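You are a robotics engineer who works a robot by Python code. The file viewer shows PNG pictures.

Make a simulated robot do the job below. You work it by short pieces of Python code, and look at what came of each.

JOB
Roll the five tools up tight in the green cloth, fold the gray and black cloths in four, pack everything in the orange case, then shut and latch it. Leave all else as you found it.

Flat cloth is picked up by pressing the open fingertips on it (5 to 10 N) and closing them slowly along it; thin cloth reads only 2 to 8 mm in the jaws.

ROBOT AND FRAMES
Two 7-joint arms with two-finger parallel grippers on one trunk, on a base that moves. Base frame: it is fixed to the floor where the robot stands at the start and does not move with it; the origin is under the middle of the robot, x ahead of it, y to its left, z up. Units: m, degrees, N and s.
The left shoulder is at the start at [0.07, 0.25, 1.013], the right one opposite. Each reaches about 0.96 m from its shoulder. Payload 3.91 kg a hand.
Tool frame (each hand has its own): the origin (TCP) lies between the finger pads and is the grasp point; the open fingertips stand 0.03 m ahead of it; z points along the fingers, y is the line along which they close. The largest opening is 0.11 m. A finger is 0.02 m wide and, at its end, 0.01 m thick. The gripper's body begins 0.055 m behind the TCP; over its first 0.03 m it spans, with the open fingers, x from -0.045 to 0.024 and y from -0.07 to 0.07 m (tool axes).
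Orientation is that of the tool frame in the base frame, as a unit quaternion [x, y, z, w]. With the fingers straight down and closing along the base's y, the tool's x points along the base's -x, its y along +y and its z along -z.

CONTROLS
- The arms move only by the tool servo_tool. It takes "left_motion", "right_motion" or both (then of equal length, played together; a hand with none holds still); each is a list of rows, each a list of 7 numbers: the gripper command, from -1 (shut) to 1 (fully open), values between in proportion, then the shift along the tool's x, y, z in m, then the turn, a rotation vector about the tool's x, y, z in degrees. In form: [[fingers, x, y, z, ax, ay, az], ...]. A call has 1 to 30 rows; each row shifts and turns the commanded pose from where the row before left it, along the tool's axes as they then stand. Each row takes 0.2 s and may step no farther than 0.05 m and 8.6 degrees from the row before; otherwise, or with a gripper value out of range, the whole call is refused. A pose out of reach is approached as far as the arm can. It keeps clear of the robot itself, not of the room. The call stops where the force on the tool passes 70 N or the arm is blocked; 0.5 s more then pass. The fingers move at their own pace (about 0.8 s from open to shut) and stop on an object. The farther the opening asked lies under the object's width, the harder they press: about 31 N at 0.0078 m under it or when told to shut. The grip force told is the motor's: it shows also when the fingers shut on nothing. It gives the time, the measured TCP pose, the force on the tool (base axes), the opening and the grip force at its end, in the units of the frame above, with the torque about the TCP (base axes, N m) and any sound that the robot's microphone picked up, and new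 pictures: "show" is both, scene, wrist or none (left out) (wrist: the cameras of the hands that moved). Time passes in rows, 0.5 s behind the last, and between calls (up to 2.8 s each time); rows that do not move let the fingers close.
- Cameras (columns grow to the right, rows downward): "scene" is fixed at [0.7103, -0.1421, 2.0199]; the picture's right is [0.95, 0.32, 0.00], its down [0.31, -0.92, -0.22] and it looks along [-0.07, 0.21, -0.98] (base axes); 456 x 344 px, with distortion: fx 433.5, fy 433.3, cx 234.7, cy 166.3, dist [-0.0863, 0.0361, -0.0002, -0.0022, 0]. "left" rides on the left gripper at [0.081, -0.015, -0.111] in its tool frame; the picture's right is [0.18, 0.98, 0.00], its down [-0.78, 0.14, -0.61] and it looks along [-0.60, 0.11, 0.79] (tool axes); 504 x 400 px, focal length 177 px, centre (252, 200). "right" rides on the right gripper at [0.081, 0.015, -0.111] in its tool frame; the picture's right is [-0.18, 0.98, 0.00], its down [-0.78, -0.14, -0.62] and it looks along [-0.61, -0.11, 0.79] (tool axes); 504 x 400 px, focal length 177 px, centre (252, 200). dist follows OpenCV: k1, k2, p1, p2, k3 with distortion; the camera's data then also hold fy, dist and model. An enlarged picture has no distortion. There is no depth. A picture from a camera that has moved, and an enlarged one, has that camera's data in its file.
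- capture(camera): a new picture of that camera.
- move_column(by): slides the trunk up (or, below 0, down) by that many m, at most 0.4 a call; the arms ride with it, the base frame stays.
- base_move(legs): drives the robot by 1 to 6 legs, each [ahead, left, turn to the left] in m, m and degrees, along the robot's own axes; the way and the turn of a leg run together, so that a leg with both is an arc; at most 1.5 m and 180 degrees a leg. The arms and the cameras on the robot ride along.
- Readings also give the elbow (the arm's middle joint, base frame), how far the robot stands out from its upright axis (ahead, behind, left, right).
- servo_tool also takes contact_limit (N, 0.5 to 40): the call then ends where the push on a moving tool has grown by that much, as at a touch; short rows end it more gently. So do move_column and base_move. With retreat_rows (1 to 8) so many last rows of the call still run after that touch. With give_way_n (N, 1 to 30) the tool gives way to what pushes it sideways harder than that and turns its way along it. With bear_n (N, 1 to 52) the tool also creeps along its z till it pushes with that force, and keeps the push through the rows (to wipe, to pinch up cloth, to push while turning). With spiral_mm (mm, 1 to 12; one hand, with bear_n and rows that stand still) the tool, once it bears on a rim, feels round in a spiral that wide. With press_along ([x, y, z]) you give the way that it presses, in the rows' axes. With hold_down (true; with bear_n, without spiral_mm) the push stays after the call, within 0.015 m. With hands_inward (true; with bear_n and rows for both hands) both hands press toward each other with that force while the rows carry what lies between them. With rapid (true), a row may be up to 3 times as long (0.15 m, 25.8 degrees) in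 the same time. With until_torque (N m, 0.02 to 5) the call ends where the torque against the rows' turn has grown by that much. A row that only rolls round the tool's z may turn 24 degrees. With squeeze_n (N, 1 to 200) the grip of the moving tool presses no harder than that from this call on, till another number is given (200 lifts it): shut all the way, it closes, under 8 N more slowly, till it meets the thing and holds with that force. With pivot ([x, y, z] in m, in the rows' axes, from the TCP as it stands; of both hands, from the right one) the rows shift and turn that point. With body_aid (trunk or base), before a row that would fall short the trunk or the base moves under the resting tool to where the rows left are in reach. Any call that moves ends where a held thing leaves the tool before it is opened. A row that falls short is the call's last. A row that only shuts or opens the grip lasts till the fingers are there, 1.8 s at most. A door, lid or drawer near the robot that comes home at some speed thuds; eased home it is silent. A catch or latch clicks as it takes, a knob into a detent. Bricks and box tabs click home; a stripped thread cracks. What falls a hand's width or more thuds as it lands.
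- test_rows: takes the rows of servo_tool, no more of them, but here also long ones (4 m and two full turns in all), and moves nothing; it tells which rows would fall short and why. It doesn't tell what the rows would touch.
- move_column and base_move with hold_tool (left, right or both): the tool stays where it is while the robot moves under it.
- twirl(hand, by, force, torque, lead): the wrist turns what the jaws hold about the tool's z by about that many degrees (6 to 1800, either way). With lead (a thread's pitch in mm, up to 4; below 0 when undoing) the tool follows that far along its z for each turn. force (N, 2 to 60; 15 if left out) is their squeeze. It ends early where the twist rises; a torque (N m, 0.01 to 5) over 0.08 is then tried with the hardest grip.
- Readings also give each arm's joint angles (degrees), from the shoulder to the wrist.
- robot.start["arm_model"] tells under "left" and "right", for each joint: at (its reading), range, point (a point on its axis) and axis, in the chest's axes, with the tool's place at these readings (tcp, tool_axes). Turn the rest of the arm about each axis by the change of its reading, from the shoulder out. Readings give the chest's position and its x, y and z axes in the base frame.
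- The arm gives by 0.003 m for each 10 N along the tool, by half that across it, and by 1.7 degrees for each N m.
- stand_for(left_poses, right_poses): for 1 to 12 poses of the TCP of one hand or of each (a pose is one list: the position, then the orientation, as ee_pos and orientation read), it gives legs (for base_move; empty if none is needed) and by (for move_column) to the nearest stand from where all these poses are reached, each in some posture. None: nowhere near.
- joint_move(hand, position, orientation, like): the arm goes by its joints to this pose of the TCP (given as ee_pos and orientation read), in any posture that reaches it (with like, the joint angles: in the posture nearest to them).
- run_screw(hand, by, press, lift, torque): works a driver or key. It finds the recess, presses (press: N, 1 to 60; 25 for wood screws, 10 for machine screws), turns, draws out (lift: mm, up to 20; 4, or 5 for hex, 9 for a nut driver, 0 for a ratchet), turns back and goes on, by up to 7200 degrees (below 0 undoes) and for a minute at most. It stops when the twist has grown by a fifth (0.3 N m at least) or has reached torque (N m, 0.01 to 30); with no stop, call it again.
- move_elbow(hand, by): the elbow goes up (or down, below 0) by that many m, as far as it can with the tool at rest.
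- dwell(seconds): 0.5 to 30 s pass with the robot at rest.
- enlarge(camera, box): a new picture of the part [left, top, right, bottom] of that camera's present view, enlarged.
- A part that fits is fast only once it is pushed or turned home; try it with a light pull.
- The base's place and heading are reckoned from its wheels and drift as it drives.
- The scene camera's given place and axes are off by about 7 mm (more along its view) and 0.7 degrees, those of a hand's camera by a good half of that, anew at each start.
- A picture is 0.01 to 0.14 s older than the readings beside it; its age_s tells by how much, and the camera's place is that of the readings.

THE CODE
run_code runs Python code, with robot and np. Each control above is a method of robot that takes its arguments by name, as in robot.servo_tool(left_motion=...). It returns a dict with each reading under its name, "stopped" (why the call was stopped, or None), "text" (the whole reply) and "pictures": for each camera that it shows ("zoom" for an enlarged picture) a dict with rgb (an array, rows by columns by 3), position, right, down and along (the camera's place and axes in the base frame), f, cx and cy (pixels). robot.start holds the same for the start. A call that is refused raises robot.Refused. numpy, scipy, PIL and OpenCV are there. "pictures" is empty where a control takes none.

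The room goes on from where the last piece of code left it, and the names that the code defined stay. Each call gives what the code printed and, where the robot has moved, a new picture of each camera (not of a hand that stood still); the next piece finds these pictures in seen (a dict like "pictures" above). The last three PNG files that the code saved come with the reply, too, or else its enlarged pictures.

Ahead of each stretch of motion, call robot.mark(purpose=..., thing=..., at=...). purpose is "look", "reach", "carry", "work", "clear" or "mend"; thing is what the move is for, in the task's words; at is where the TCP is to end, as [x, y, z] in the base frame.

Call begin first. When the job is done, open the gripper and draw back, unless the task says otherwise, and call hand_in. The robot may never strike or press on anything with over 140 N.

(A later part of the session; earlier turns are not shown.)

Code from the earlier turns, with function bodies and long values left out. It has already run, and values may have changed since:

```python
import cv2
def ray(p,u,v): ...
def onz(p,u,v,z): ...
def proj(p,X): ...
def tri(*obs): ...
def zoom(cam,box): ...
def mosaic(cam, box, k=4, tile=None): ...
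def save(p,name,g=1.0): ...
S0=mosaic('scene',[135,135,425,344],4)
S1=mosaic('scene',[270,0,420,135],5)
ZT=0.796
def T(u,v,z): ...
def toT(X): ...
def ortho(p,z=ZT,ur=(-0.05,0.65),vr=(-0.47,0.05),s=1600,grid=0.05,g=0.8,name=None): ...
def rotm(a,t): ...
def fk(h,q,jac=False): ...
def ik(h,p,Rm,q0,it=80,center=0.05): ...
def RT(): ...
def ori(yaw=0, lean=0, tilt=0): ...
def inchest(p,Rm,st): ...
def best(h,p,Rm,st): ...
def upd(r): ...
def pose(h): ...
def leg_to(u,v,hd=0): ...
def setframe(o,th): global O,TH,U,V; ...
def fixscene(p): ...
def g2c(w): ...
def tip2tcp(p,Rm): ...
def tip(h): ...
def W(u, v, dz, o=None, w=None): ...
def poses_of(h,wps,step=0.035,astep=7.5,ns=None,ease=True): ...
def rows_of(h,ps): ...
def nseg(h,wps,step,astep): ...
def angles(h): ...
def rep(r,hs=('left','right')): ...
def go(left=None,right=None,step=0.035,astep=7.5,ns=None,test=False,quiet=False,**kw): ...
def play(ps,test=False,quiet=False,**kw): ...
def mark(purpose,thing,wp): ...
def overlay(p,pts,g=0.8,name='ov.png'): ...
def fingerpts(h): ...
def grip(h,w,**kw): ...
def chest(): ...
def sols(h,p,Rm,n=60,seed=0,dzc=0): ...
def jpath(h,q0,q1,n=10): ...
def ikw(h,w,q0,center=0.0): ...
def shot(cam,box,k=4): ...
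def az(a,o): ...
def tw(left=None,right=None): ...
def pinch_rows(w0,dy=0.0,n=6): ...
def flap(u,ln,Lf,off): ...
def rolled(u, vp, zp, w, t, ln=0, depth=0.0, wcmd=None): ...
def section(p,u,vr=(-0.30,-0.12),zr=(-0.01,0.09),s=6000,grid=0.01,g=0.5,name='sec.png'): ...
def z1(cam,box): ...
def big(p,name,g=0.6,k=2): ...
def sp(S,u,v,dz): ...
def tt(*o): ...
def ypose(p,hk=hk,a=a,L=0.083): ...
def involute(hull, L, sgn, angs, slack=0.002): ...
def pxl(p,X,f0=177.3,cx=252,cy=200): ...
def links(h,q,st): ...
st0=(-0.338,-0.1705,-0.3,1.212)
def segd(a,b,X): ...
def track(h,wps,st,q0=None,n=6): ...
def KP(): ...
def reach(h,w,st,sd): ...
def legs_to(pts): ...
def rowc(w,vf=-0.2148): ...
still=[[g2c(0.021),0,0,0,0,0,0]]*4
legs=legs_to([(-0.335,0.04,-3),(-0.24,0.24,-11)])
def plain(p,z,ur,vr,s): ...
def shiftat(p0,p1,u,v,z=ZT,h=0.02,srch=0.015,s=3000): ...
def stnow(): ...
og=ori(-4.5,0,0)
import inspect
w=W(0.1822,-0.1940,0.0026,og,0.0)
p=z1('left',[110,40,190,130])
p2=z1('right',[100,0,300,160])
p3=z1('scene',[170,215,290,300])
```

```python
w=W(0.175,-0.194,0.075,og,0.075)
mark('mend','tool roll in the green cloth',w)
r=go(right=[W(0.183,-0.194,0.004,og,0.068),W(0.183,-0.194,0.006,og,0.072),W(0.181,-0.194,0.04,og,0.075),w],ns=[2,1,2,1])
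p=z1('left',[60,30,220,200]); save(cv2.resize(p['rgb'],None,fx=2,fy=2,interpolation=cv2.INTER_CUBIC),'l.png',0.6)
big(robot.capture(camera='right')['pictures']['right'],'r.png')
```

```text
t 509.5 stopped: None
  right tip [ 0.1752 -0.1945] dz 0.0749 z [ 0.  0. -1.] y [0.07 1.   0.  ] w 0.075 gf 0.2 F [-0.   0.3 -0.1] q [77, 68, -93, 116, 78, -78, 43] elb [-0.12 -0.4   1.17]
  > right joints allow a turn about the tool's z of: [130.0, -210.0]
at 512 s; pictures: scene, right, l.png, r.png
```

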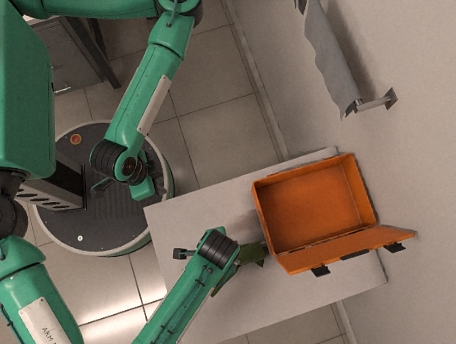

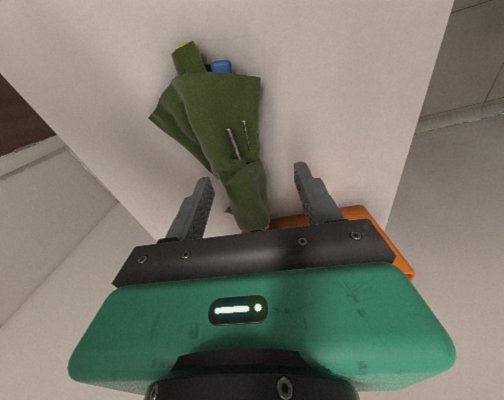

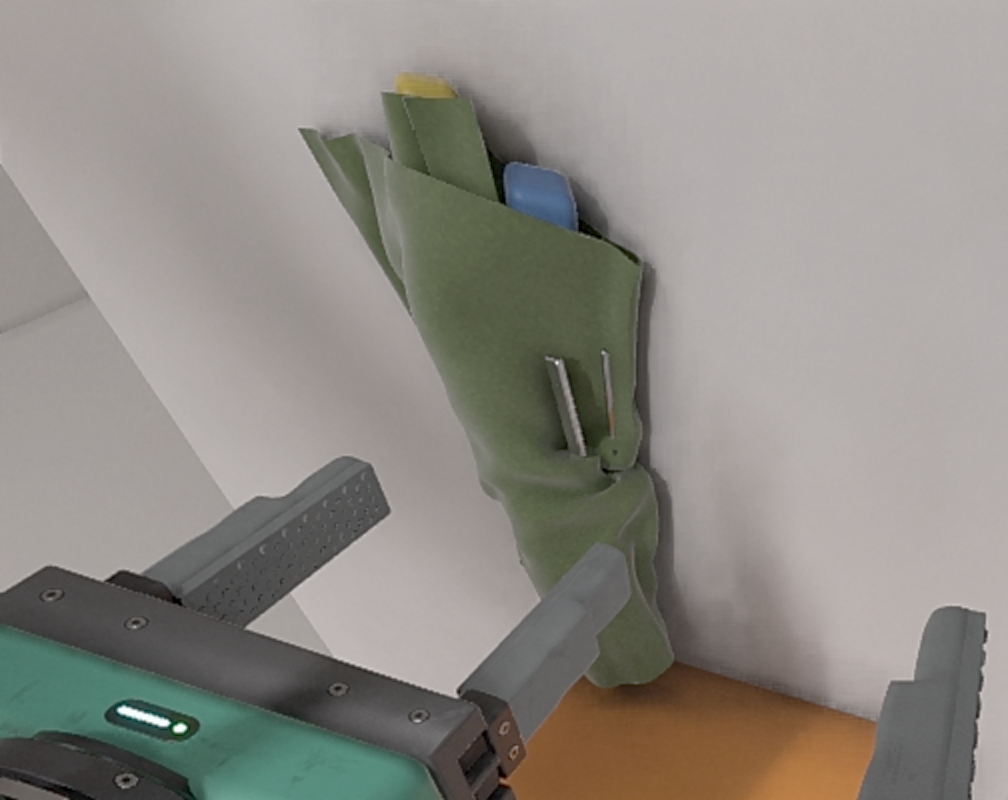

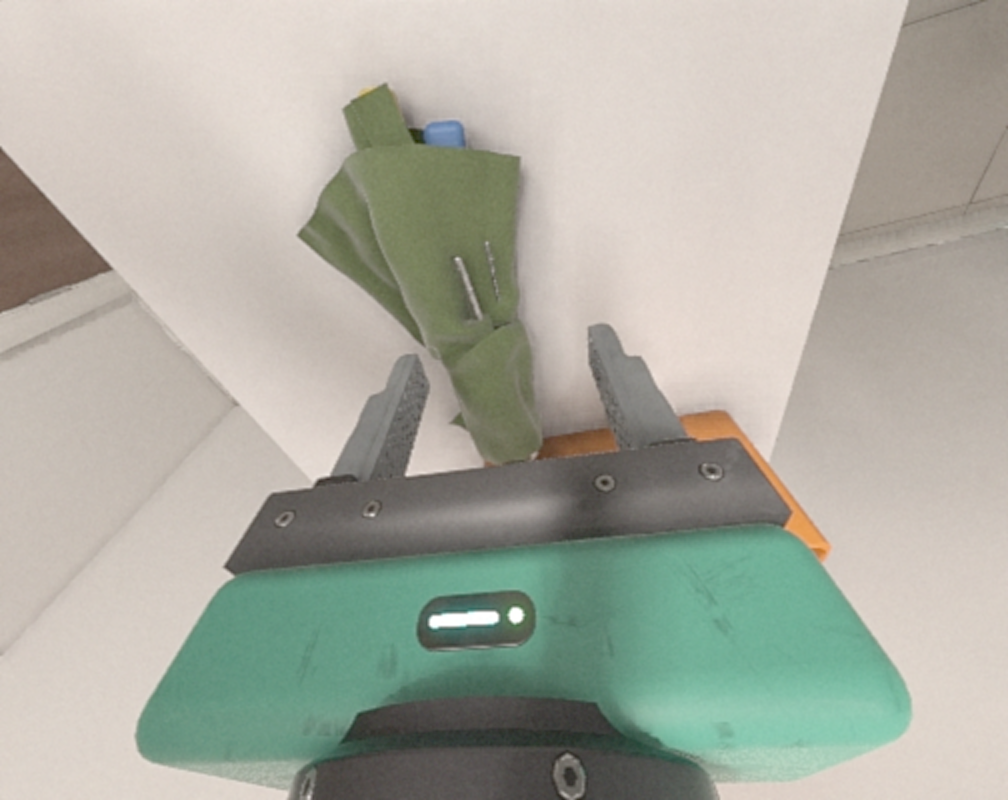

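```python
pa=z1('right',[150,20,330,240]); save(cv2.resize(pa['rgb'],None,fx=2,fy=2,interpolation=cv2.INTER_CUBIC),'r.png',0.7)
p=z1('left',[60,30,220,200]); save(cv2.resize(p['rgb'],None,fx=2,fy=2,interpolation=cv2.INTER_CUBIC),'l.png',0.6)
p3=z1('scene',[170,215,290,300]); save(cv2.resize(p3['rgb'],None,fx=2,fy=2,interpolation=cv2.INTER_CUBIC),'s.png',0.6)
```

```text
at 514 s; pictures: r.png, l.png, s.png
```

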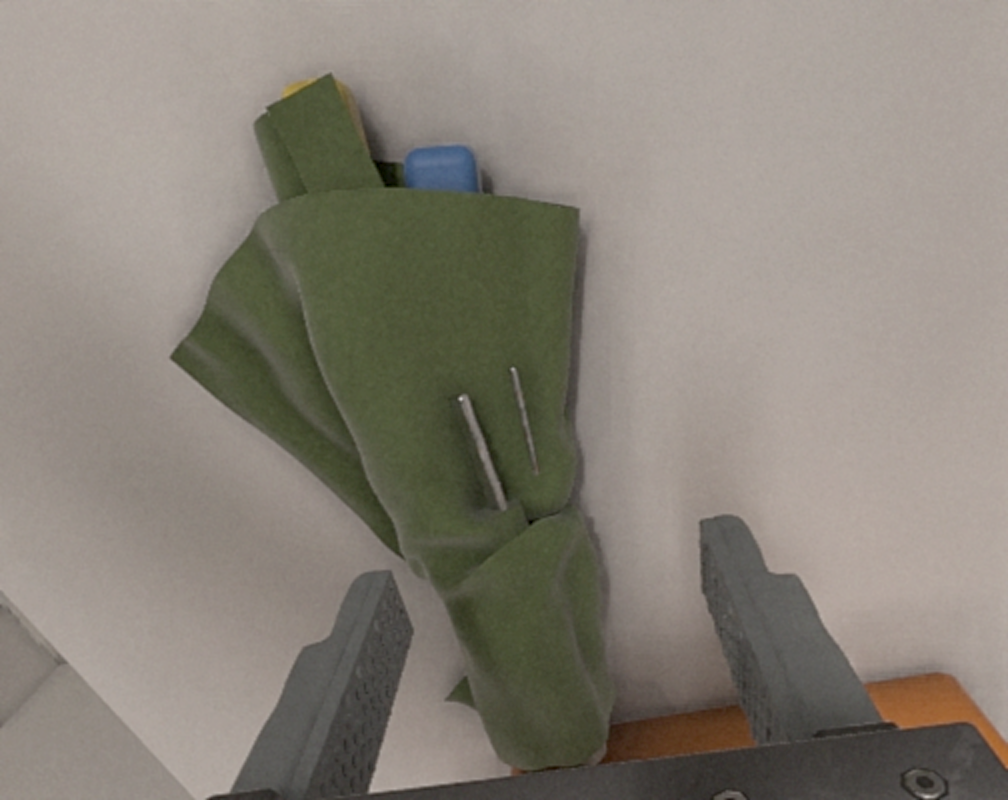

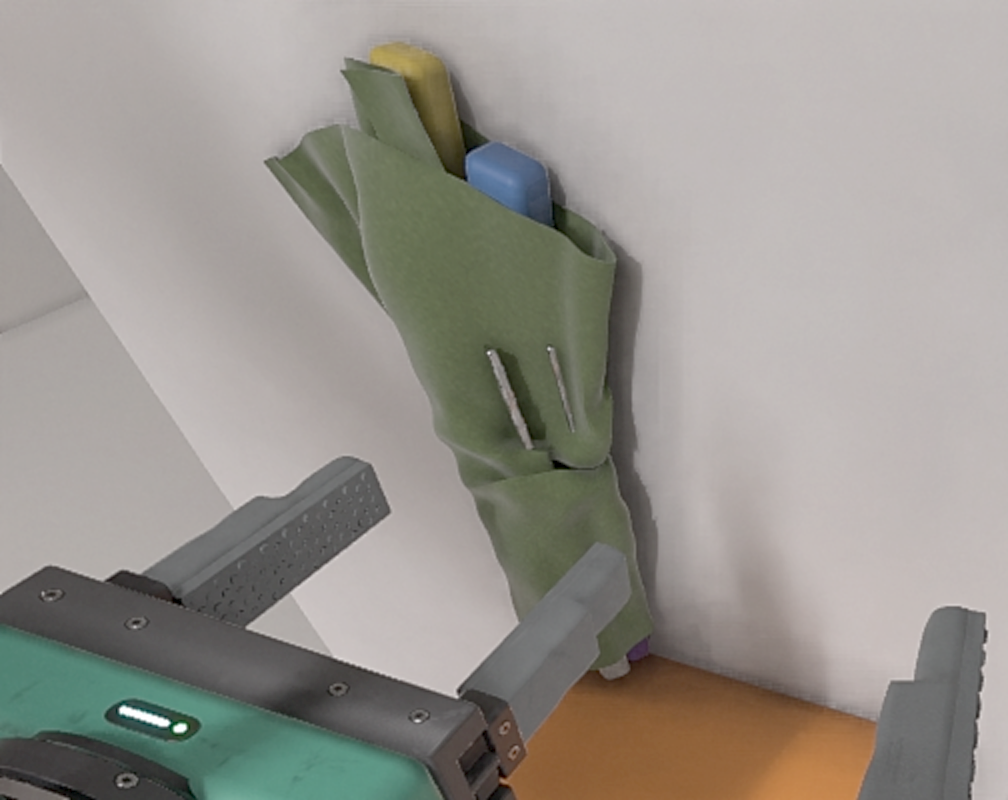

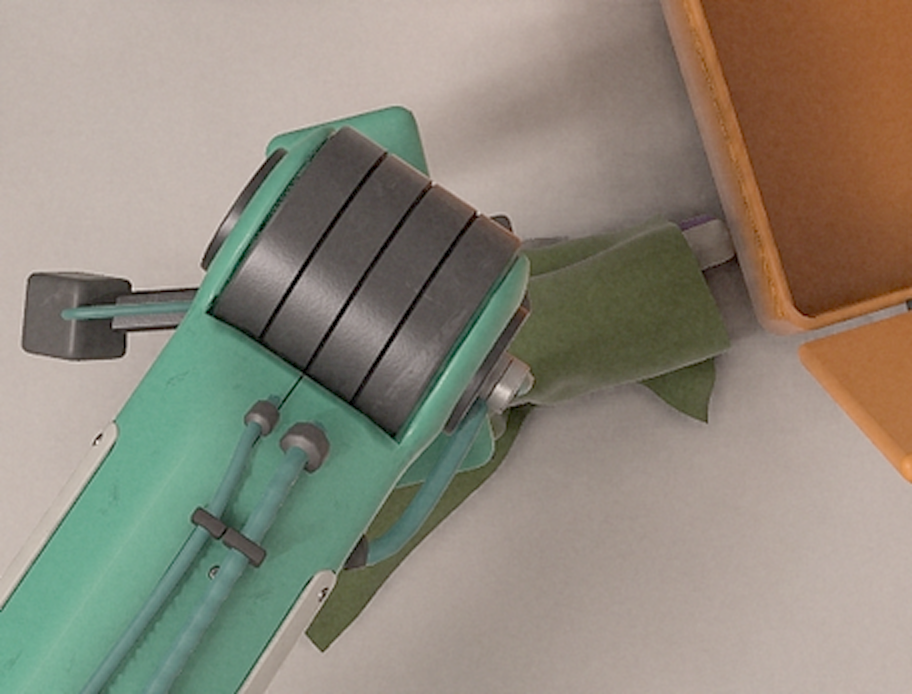

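```python
a=ortho(p,z=ZT+0.012,ur=(0.0,0.32),vr=(-0.33,-0.12),s=3000,grid=0.02,g=0.6,name='l.png')
a=ortho(pa,z=ZT+0.012,ur=(0.0,0.32),vr=(-0.33,-0.12),s=3000,grid=0.02,g=0.7,name='r.png')
a=ortho(p3,z=ZT+0.012,ur=(0.0,0.32),vr=(-0.33,-0.12),s=3000,grid=0.02,g=0.6,name='s.png')
```

```text
at 514 s; pictures: l.png, r.png, s.png
```

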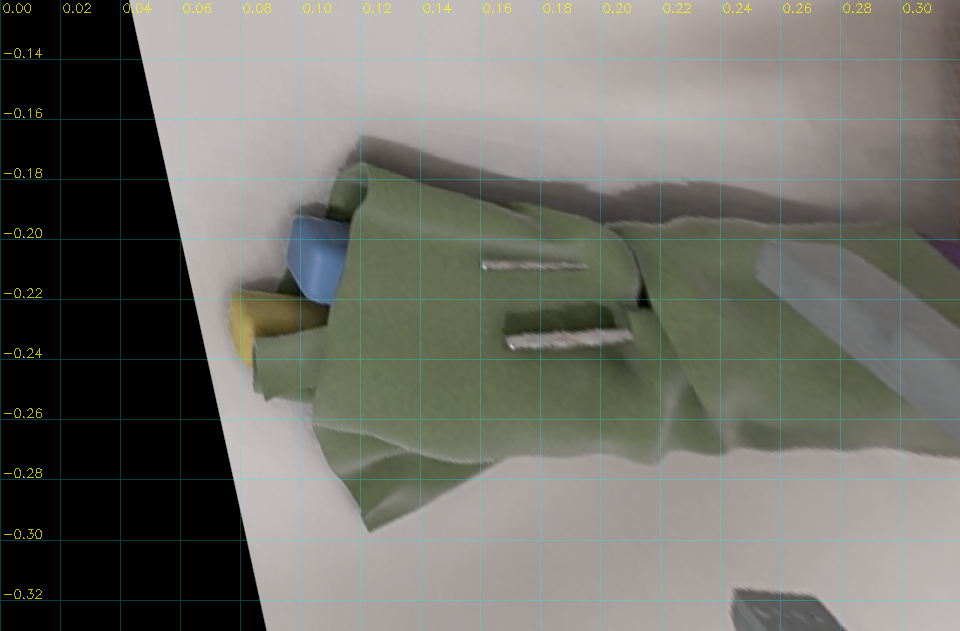

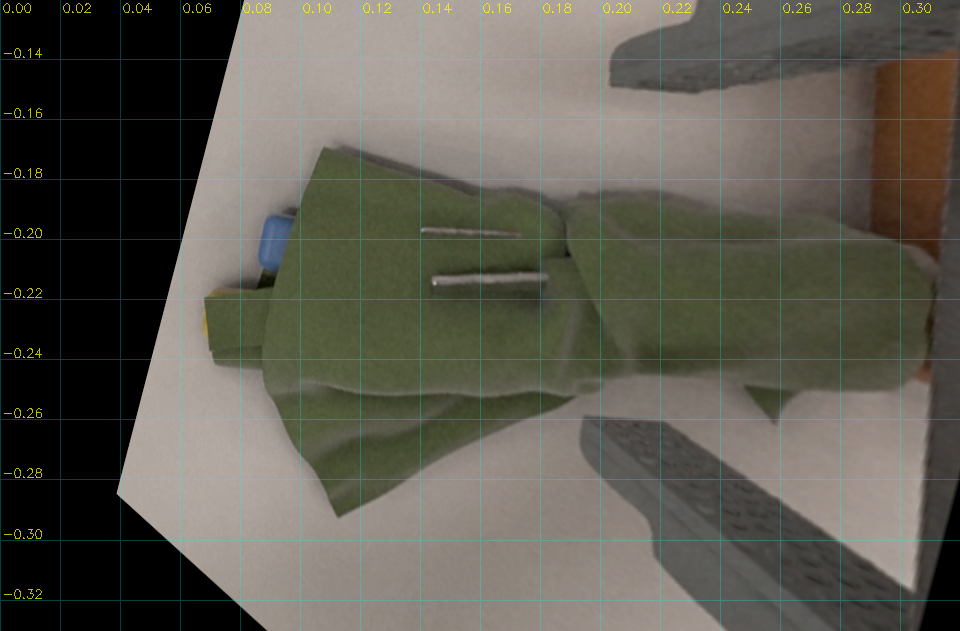

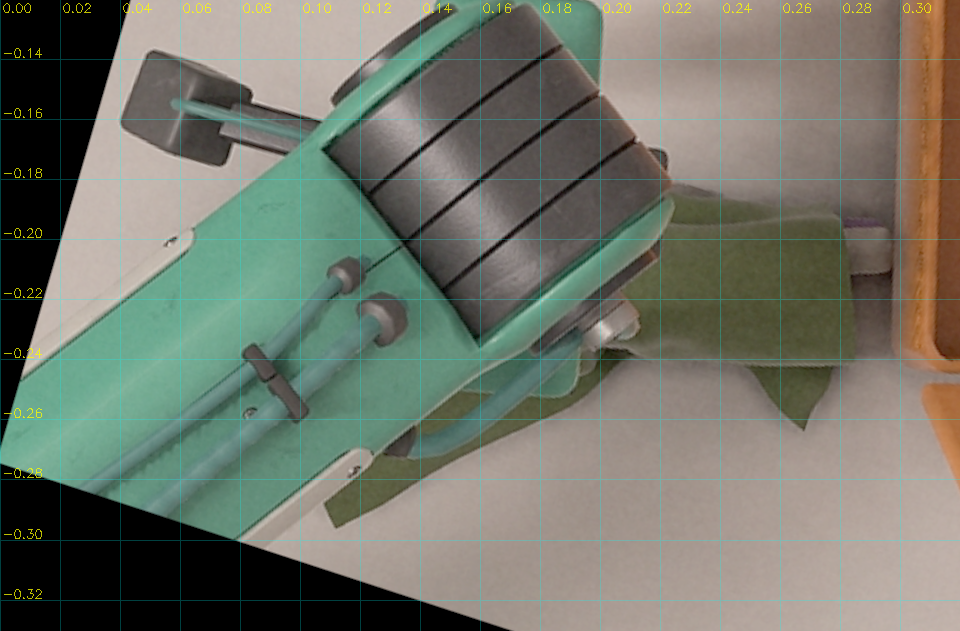

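```python
o0=ori(0,0,0)
w=W(0.07,-0.225,0.055,o0,0.045)
mark('mend','tools in the green cloth',w)
r=go(right=[w],ns=[4])
pa=z1('right',[130,40,330,240]); save(cv2.resize(pa['rgb'],None,fx=2,fy=2,interpolation=cv2.INTER_CUBIC),'r.png',0.7)
p=z1('left',[60,20,220,200]); save(cv2.resize(p['rgb'],None,fx=2,fy=2,interpolation=cv2.INTER_CUBIC),'l.png',0.6)
p3=z1('scene',[170,215,290,305]); ortho(p3,z=ZT+0.012,ur=(0.0,0.32),vr=(-0.33,-0.12),s=3000,grid=0.02,g=0.6,name='s.png');
```

```text
t 515.1 stopped: None
  right tip [ 0.0697 -0.2241] dz 0.0556 z [ 0. -0. -1.] y [ 0.01  1.   -0.  ] w 0.045 gf 0.0 F [ 0.1  0.2 -0.1] q [71, 83, -95, 128, 73, -73, 37] elb [-0.23 -0.41  1.19]
  > right joints allow a turn about the tool's z of: [130.0, -210.0]
at 515 s; pictures: scene, right, r.png, l.png, s.png
```

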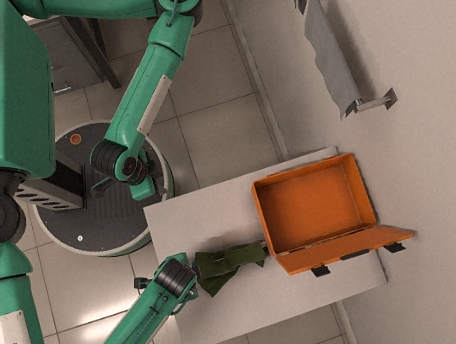

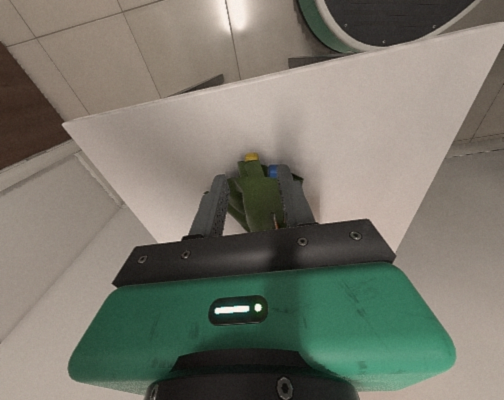

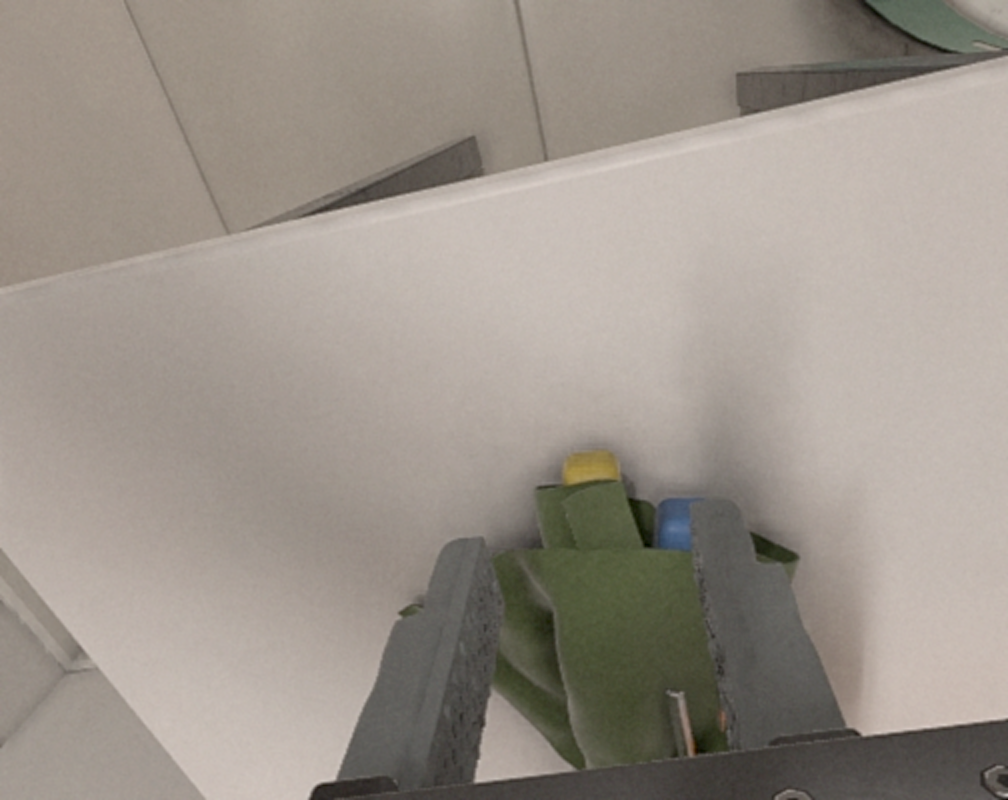

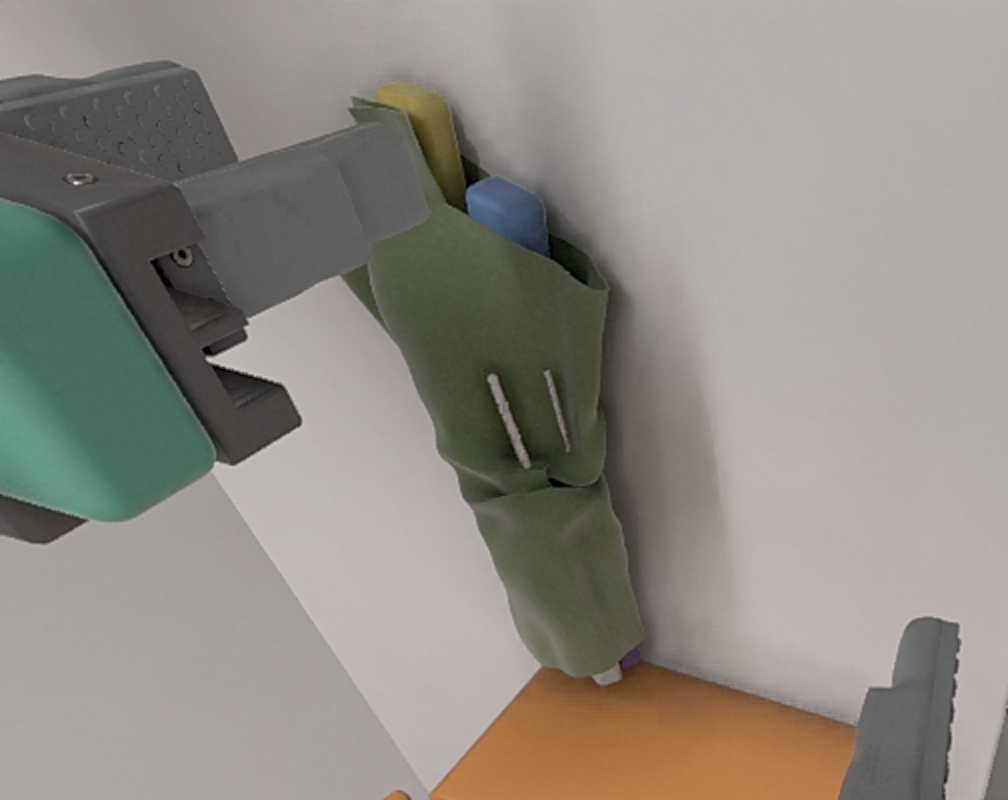

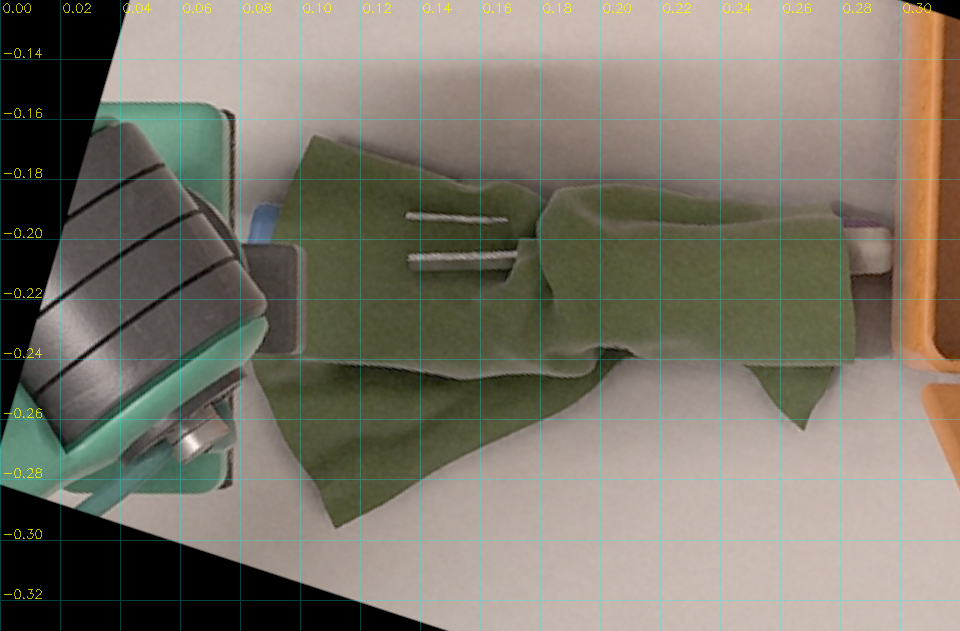

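```python
S=shot('scene',[175,225,285,305],6); ortho(S,z=ZT+0.012,ur=(0.04,0.32),vr=(-0.31,-0.14),s=4500,grid=0.02,g=0.55,name='s.png')
L=shot('left',[100,30,185,185],6); save(L,'l.png',0.5)
Rr=shot('right',[190,140,310,240],6); save(Rr,'r.png',0.5)
print(L['rgb'].shape,Rr['rgb'].shape)
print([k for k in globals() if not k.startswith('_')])
```

```text
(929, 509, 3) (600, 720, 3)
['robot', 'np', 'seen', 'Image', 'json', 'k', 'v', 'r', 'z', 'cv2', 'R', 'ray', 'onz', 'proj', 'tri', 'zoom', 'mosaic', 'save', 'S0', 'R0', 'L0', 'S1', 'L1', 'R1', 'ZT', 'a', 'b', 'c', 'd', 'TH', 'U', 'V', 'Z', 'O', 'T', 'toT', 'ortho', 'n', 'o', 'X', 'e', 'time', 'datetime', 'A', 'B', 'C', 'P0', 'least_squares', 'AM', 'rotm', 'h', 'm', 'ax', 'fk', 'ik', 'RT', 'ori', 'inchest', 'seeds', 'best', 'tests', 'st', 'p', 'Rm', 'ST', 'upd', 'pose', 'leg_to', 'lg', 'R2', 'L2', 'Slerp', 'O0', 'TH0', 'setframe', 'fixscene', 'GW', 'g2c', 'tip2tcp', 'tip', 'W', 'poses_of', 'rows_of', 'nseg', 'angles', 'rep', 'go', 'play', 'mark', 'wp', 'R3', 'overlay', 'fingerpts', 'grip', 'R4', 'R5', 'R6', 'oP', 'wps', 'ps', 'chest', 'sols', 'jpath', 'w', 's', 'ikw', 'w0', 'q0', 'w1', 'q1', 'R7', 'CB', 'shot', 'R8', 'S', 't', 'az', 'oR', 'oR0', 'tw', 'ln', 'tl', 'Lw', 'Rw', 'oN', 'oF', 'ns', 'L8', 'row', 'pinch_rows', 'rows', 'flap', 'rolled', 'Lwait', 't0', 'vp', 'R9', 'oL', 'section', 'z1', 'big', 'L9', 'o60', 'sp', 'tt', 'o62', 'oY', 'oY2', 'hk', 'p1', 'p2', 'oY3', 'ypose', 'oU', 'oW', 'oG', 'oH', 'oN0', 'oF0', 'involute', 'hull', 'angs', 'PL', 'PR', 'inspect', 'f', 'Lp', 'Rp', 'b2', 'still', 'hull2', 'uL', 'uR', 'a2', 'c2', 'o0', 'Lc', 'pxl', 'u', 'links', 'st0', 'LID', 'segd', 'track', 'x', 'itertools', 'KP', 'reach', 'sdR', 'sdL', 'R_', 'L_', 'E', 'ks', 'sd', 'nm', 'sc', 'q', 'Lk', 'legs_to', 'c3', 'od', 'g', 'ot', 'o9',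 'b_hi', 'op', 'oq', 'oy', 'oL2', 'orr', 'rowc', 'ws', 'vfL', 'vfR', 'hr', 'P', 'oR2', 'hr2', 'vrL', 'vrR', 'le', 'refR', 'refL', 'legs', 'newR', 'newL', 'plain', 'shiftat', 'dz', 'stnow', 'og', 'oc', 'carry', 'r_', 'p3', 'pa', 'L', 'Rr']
at 515 s; pictures: s.png, l.png, r.png
```

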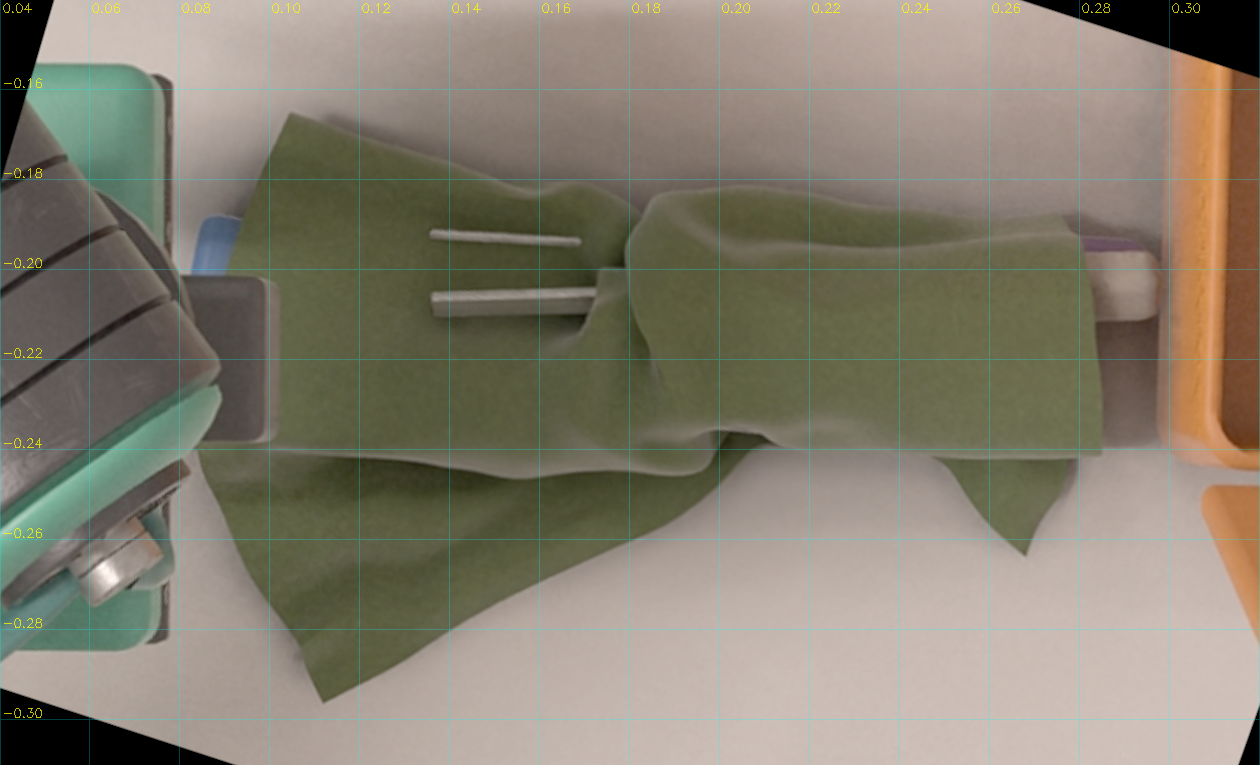

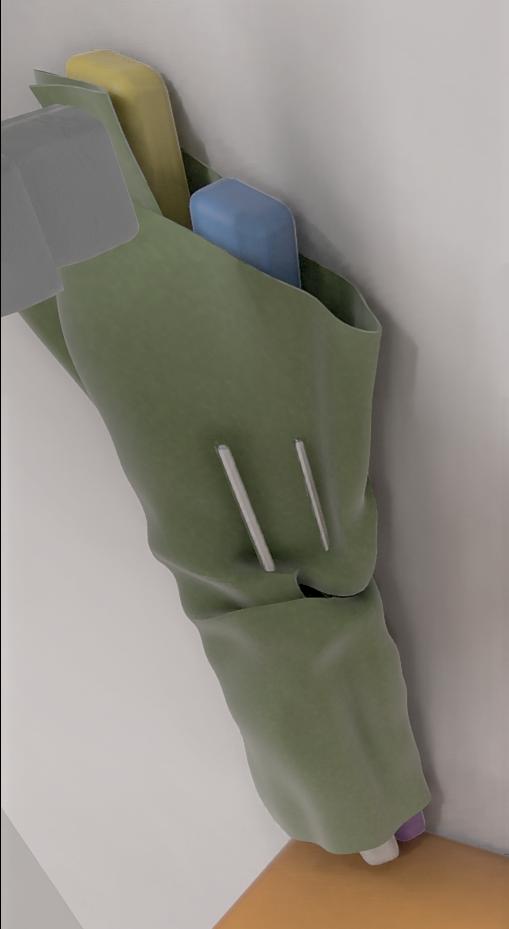

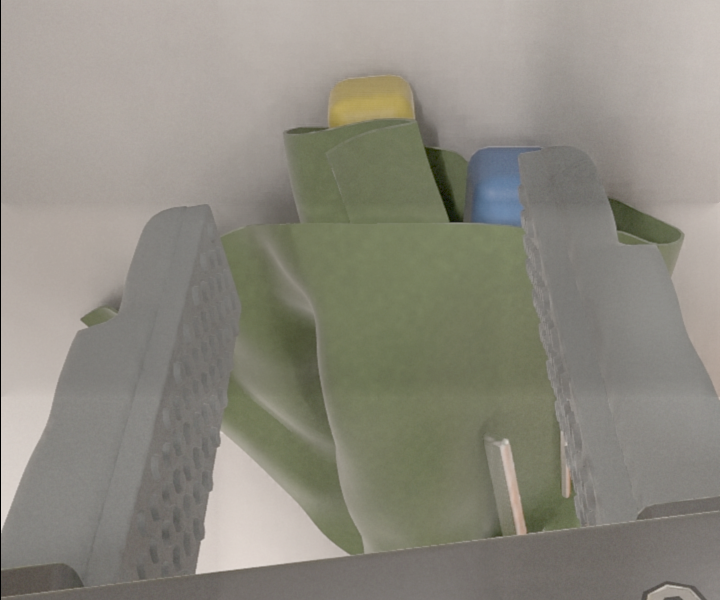

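```python
print('st0',st0); print('legs',legs); print('stnow',stnow())
for nm_ in ('hull','hull2','angs','uL','uR','vfL','vfR','vrL','vrR','hr','hr2'):
    print(nm_,globals()[nm_])
def desc(o):
    z=RT().T@o; return 'z',z[:,2].round(2),'y',z[:,1].round(2),'x',z[:,0].round(2)
for nm_ in ('oN','oF','oN0','oF0','oL','oL2','oR','oR2','oR0','oP'):
    try: print(nm_,desc(globals()[nm_]))
    except Exception as e: print(nm_,e)
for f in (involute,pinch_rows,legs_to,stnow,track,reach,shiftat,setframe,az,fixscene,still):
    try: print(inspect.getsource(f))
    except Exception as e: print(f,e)
import os; print(os.getcwd(),os.listdir('.'))
```

```text
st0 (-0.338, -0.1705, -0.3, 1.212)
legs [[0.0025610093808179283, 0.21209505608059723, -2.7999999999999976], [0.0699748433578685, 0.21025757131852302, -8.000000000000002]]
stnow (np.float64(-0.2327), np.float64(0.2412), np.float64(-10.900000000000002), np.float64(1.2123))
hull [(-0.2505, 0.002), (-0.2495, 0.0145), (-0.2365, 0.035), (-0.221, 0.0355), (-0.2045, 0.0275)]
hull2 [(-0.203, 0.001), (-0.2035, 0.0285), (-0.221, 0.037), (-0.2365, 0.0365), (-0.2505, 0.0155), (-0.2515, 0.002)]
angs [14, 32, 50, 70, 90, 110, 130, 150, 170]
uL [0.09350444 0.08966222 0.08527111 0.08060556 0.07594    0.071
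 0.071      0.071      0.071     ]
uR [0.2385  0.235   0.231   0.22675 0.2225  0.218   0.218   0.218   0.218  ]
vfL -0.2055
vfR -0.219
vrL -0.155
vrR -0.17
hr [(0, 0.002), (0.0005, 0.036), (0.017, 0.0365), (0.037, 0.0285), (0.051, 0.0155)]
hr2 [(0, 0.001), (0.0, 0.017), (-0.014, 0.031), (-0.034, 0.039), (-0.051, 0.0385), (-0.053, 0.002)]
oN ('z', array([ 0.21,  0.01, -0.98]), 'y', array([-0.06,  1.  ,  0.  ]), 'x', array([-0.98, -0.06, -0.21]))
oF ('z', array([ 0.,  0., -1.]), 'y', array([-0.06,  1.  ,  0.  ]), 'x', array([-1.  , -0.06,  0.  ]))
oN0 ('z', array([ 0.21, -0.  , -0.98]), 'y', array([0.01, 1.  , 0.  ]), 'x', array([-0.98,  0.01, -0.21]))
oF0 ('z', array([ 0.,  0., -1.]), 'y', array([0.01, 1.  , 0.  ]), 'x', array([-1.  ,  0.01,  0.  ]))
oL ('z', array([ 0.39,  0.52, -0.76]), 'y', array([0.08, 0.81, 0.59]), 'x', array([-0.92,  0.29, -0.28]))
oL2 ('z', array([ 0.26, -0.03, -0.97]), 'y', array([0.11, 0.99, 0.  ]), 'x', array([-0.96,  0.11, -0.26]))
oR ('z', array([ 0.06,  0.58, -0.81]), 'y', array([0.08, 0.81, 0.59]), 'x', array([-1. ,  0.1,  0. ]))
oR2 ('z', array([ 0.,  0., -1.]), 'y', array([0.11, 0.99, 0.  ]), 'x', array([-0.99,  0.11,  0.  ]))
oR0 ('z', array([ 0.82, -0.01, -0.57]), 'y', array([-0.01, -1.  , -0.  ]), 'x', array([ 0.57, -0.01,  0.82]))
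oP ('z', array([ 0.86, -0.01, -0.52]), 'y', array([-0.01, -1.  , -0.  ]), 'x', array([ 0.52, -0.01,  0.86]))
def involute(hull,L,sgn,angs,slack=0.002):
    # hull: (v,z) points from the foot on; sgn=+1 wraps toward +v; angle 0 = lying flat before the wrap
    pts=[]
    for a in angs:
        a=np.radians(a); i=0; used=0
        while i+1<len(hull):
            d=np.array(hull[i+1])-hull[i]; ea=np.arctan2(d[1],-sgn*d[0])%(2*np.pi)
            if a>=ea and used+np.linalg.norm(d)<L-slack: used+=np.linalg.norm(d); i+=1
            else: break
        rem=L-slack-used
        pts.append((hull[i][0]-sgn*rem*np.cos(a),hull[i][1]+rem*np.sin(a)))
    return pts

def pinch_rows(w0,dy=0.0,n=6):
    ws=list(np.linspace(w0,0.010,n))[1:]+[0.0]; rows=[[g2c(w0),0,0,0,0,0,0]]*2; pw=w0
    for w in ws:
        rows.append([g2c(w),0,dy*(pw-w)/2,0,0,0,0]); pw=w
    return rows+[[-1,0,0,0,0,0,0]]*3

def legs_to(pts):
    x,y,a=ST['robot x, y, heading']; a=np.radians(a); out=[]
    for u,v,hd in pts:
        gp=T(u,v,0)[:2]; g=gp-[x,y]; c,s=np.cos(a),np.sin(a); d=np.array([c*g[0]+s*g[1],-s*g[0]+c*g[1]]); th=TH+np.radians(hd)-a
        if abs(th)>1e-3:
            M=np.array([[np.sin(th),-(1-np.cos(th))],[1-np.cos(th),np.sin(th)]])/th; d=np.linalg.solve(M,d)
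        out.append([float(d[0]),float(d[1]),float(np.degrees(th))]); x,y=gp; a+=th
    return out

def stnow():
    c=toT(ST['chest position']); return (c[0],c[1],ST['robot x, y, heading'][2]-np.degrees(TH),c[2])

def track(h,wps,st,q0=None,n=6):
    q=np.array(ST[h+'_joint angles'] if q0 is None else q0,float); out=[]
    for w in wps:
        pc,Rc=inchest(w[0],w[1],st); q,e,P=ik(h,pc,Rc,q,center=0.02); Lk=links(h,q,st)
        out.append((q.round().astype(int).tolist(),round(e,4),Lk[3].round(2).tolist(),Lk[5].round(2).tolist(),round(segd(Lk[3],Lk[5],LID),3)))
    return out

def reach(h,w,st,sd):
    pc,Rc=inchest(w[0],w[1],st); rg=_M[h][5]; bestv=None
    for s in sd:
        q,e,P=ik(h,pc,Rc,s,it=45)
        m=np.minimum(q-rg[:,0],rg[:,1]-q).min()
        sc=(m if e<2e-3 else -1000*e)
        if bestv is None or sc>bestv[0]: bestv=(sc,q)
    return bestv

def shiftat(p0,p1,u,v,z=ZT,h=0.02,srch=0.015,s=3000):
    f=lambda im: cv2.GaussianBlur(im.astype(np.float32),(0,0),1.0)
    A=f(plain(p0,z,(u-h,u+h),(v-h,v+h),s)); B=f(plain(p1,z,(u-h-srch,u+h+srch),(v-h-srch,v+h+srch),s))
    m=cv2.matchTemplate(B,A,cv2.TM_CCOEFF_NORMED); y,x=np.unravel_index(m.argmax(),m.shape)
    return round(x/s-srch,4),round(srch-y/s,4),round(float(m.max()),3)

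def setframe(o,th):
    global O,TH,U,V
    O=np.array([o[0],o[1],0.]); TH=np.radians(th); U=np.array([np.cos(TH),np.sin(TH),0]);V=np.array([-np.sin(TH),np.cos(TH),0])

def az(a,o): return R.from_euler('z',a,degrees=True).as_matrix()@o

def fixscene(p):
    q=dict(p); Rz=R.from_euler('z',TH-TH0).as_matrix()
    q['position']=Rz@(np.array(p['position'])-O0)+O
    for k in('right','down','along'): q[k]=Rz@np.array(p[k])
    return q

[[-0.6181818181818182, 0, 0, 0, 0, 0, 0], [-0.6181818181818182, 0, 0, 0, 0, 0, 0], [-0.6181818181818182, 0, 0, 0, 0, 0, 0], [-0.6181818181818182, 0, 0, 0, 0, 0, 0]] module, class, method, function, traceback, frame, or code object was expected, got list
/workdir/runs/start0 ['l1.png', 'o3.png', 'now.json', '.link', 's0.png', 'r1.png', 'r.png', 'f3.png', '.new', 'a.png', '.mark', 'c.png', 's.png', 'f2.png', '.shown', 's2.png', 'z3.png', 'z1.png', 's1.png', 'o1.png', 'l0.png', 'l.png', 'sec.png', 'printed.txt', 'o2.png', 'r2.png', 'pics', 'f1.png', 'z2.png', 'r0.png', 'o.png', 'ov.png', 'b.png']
at 515 s; pictures: none, as the robot has not moved
```

```python
print(S1['rgb'].shape,S0['rgb'].shape)
ortho(fixscene(S1),z=ZT+0.005,ur=(-0.02,0.34),vr=(-0.43,0.02),s=2400,grid=0.02,g=0.55,name='s.png');
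```

```text
(698, 777, 3) (860, 1190, 3)
at 515 s; pictures: s.png
```

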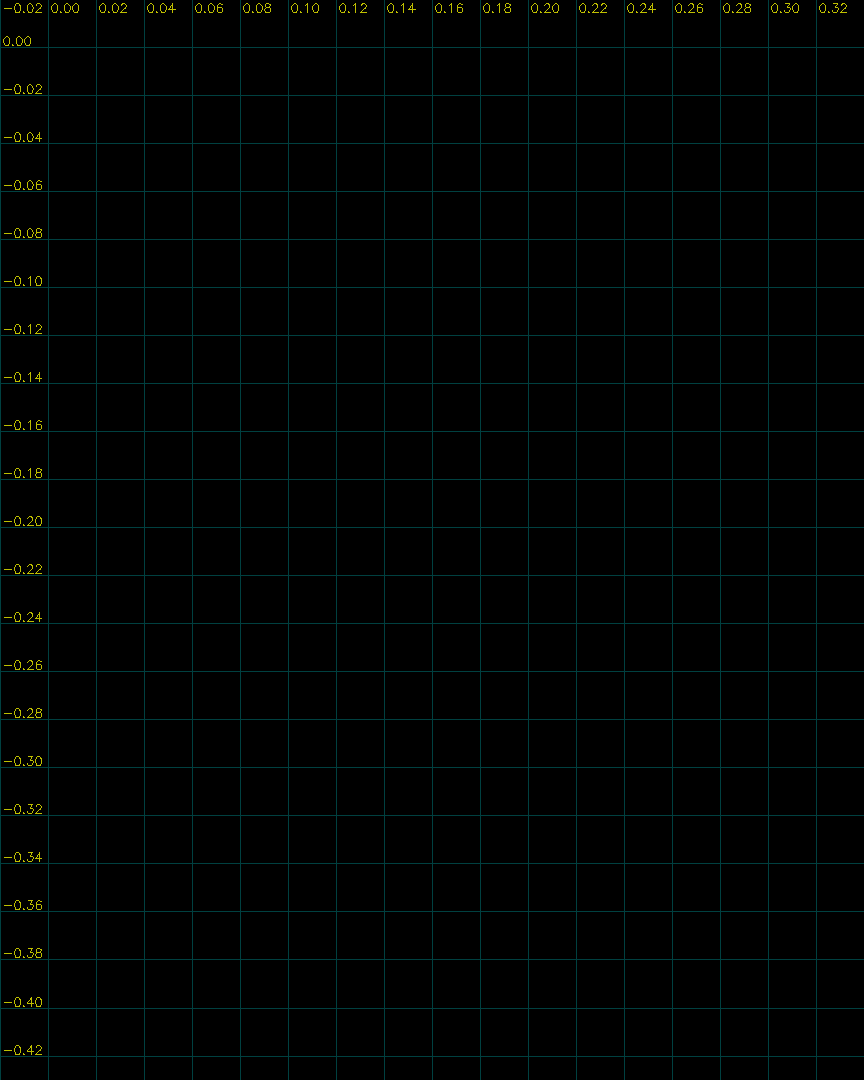

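```python
ortho(fixscene(S0),z=ZT+0.005,ur=(-0.02,0.34),vr=(-0.43,0.02),s=2400,grid=0.02,g=0.55,name='s.png');
```

```text
at 515 s; pictures: s.png
```

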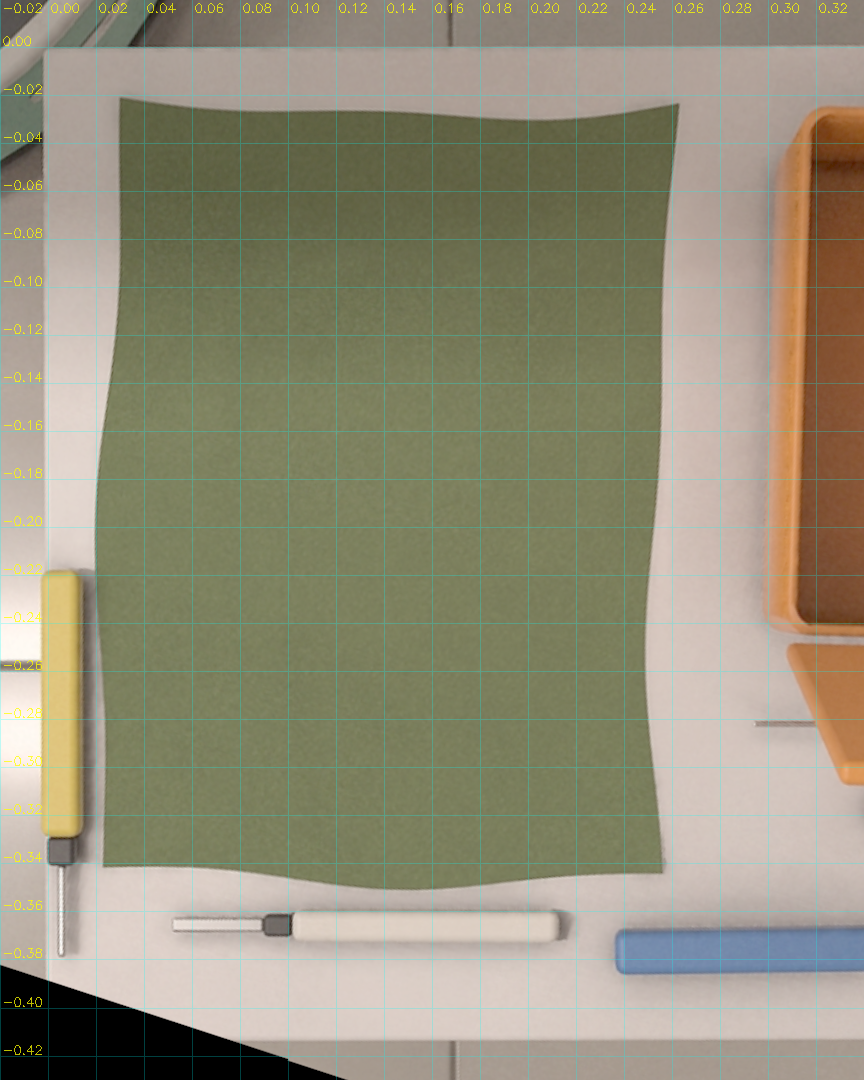

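```python
ortho(fixscene(S0),z=ZT+0.012,ur=(0.2,0.62),vr=(-0.43,-0.24),s=3200,grid=0.02,g=0.55,name='s.png');
for nm_ in ('R3','R4','R5','R6','R7','R8','R9','L8','L9'):
    print(nm_,globals()[nm_]['rgb'].shape,toT(globals()[nm_]['position']).round(3))
ims=[cv2.resize(globals()[n_]['rgb'],(500,400)) for n_ in ('R3','R4','R5','R6','R7','R8')]
save(np.vstack([np.hstack(ims[:3]),np.hstack(ims[3:])]),'r.png',0.7)
```

```text
R3 (979, 1375, 3) [ 0.066 -0.35   1.008]
R4 (980, 1376, 3) [ 0.202 -0.369  0.971]
R5 (1175, 850, 3) [ 0.037 -0.14   0.966]
R6 (979, 1119, 3) [ 0.025 -0.197  0.971]
R7 (980, 1080, 3) [ 0.163 -0.304  1.002]
R8 (400, 504, 3) [ 0.135 -0.105  0.93 ]
R9 (400, 504, 3) [ 0.098 -0.104  1.024]
L8 (400, 504, 3) [-0.036 -0.14   0.94 ]
L9 (400, 504, 3) [-0.165 -0.211  0.883]
at 515 s; pictures: s.png, r.png
```

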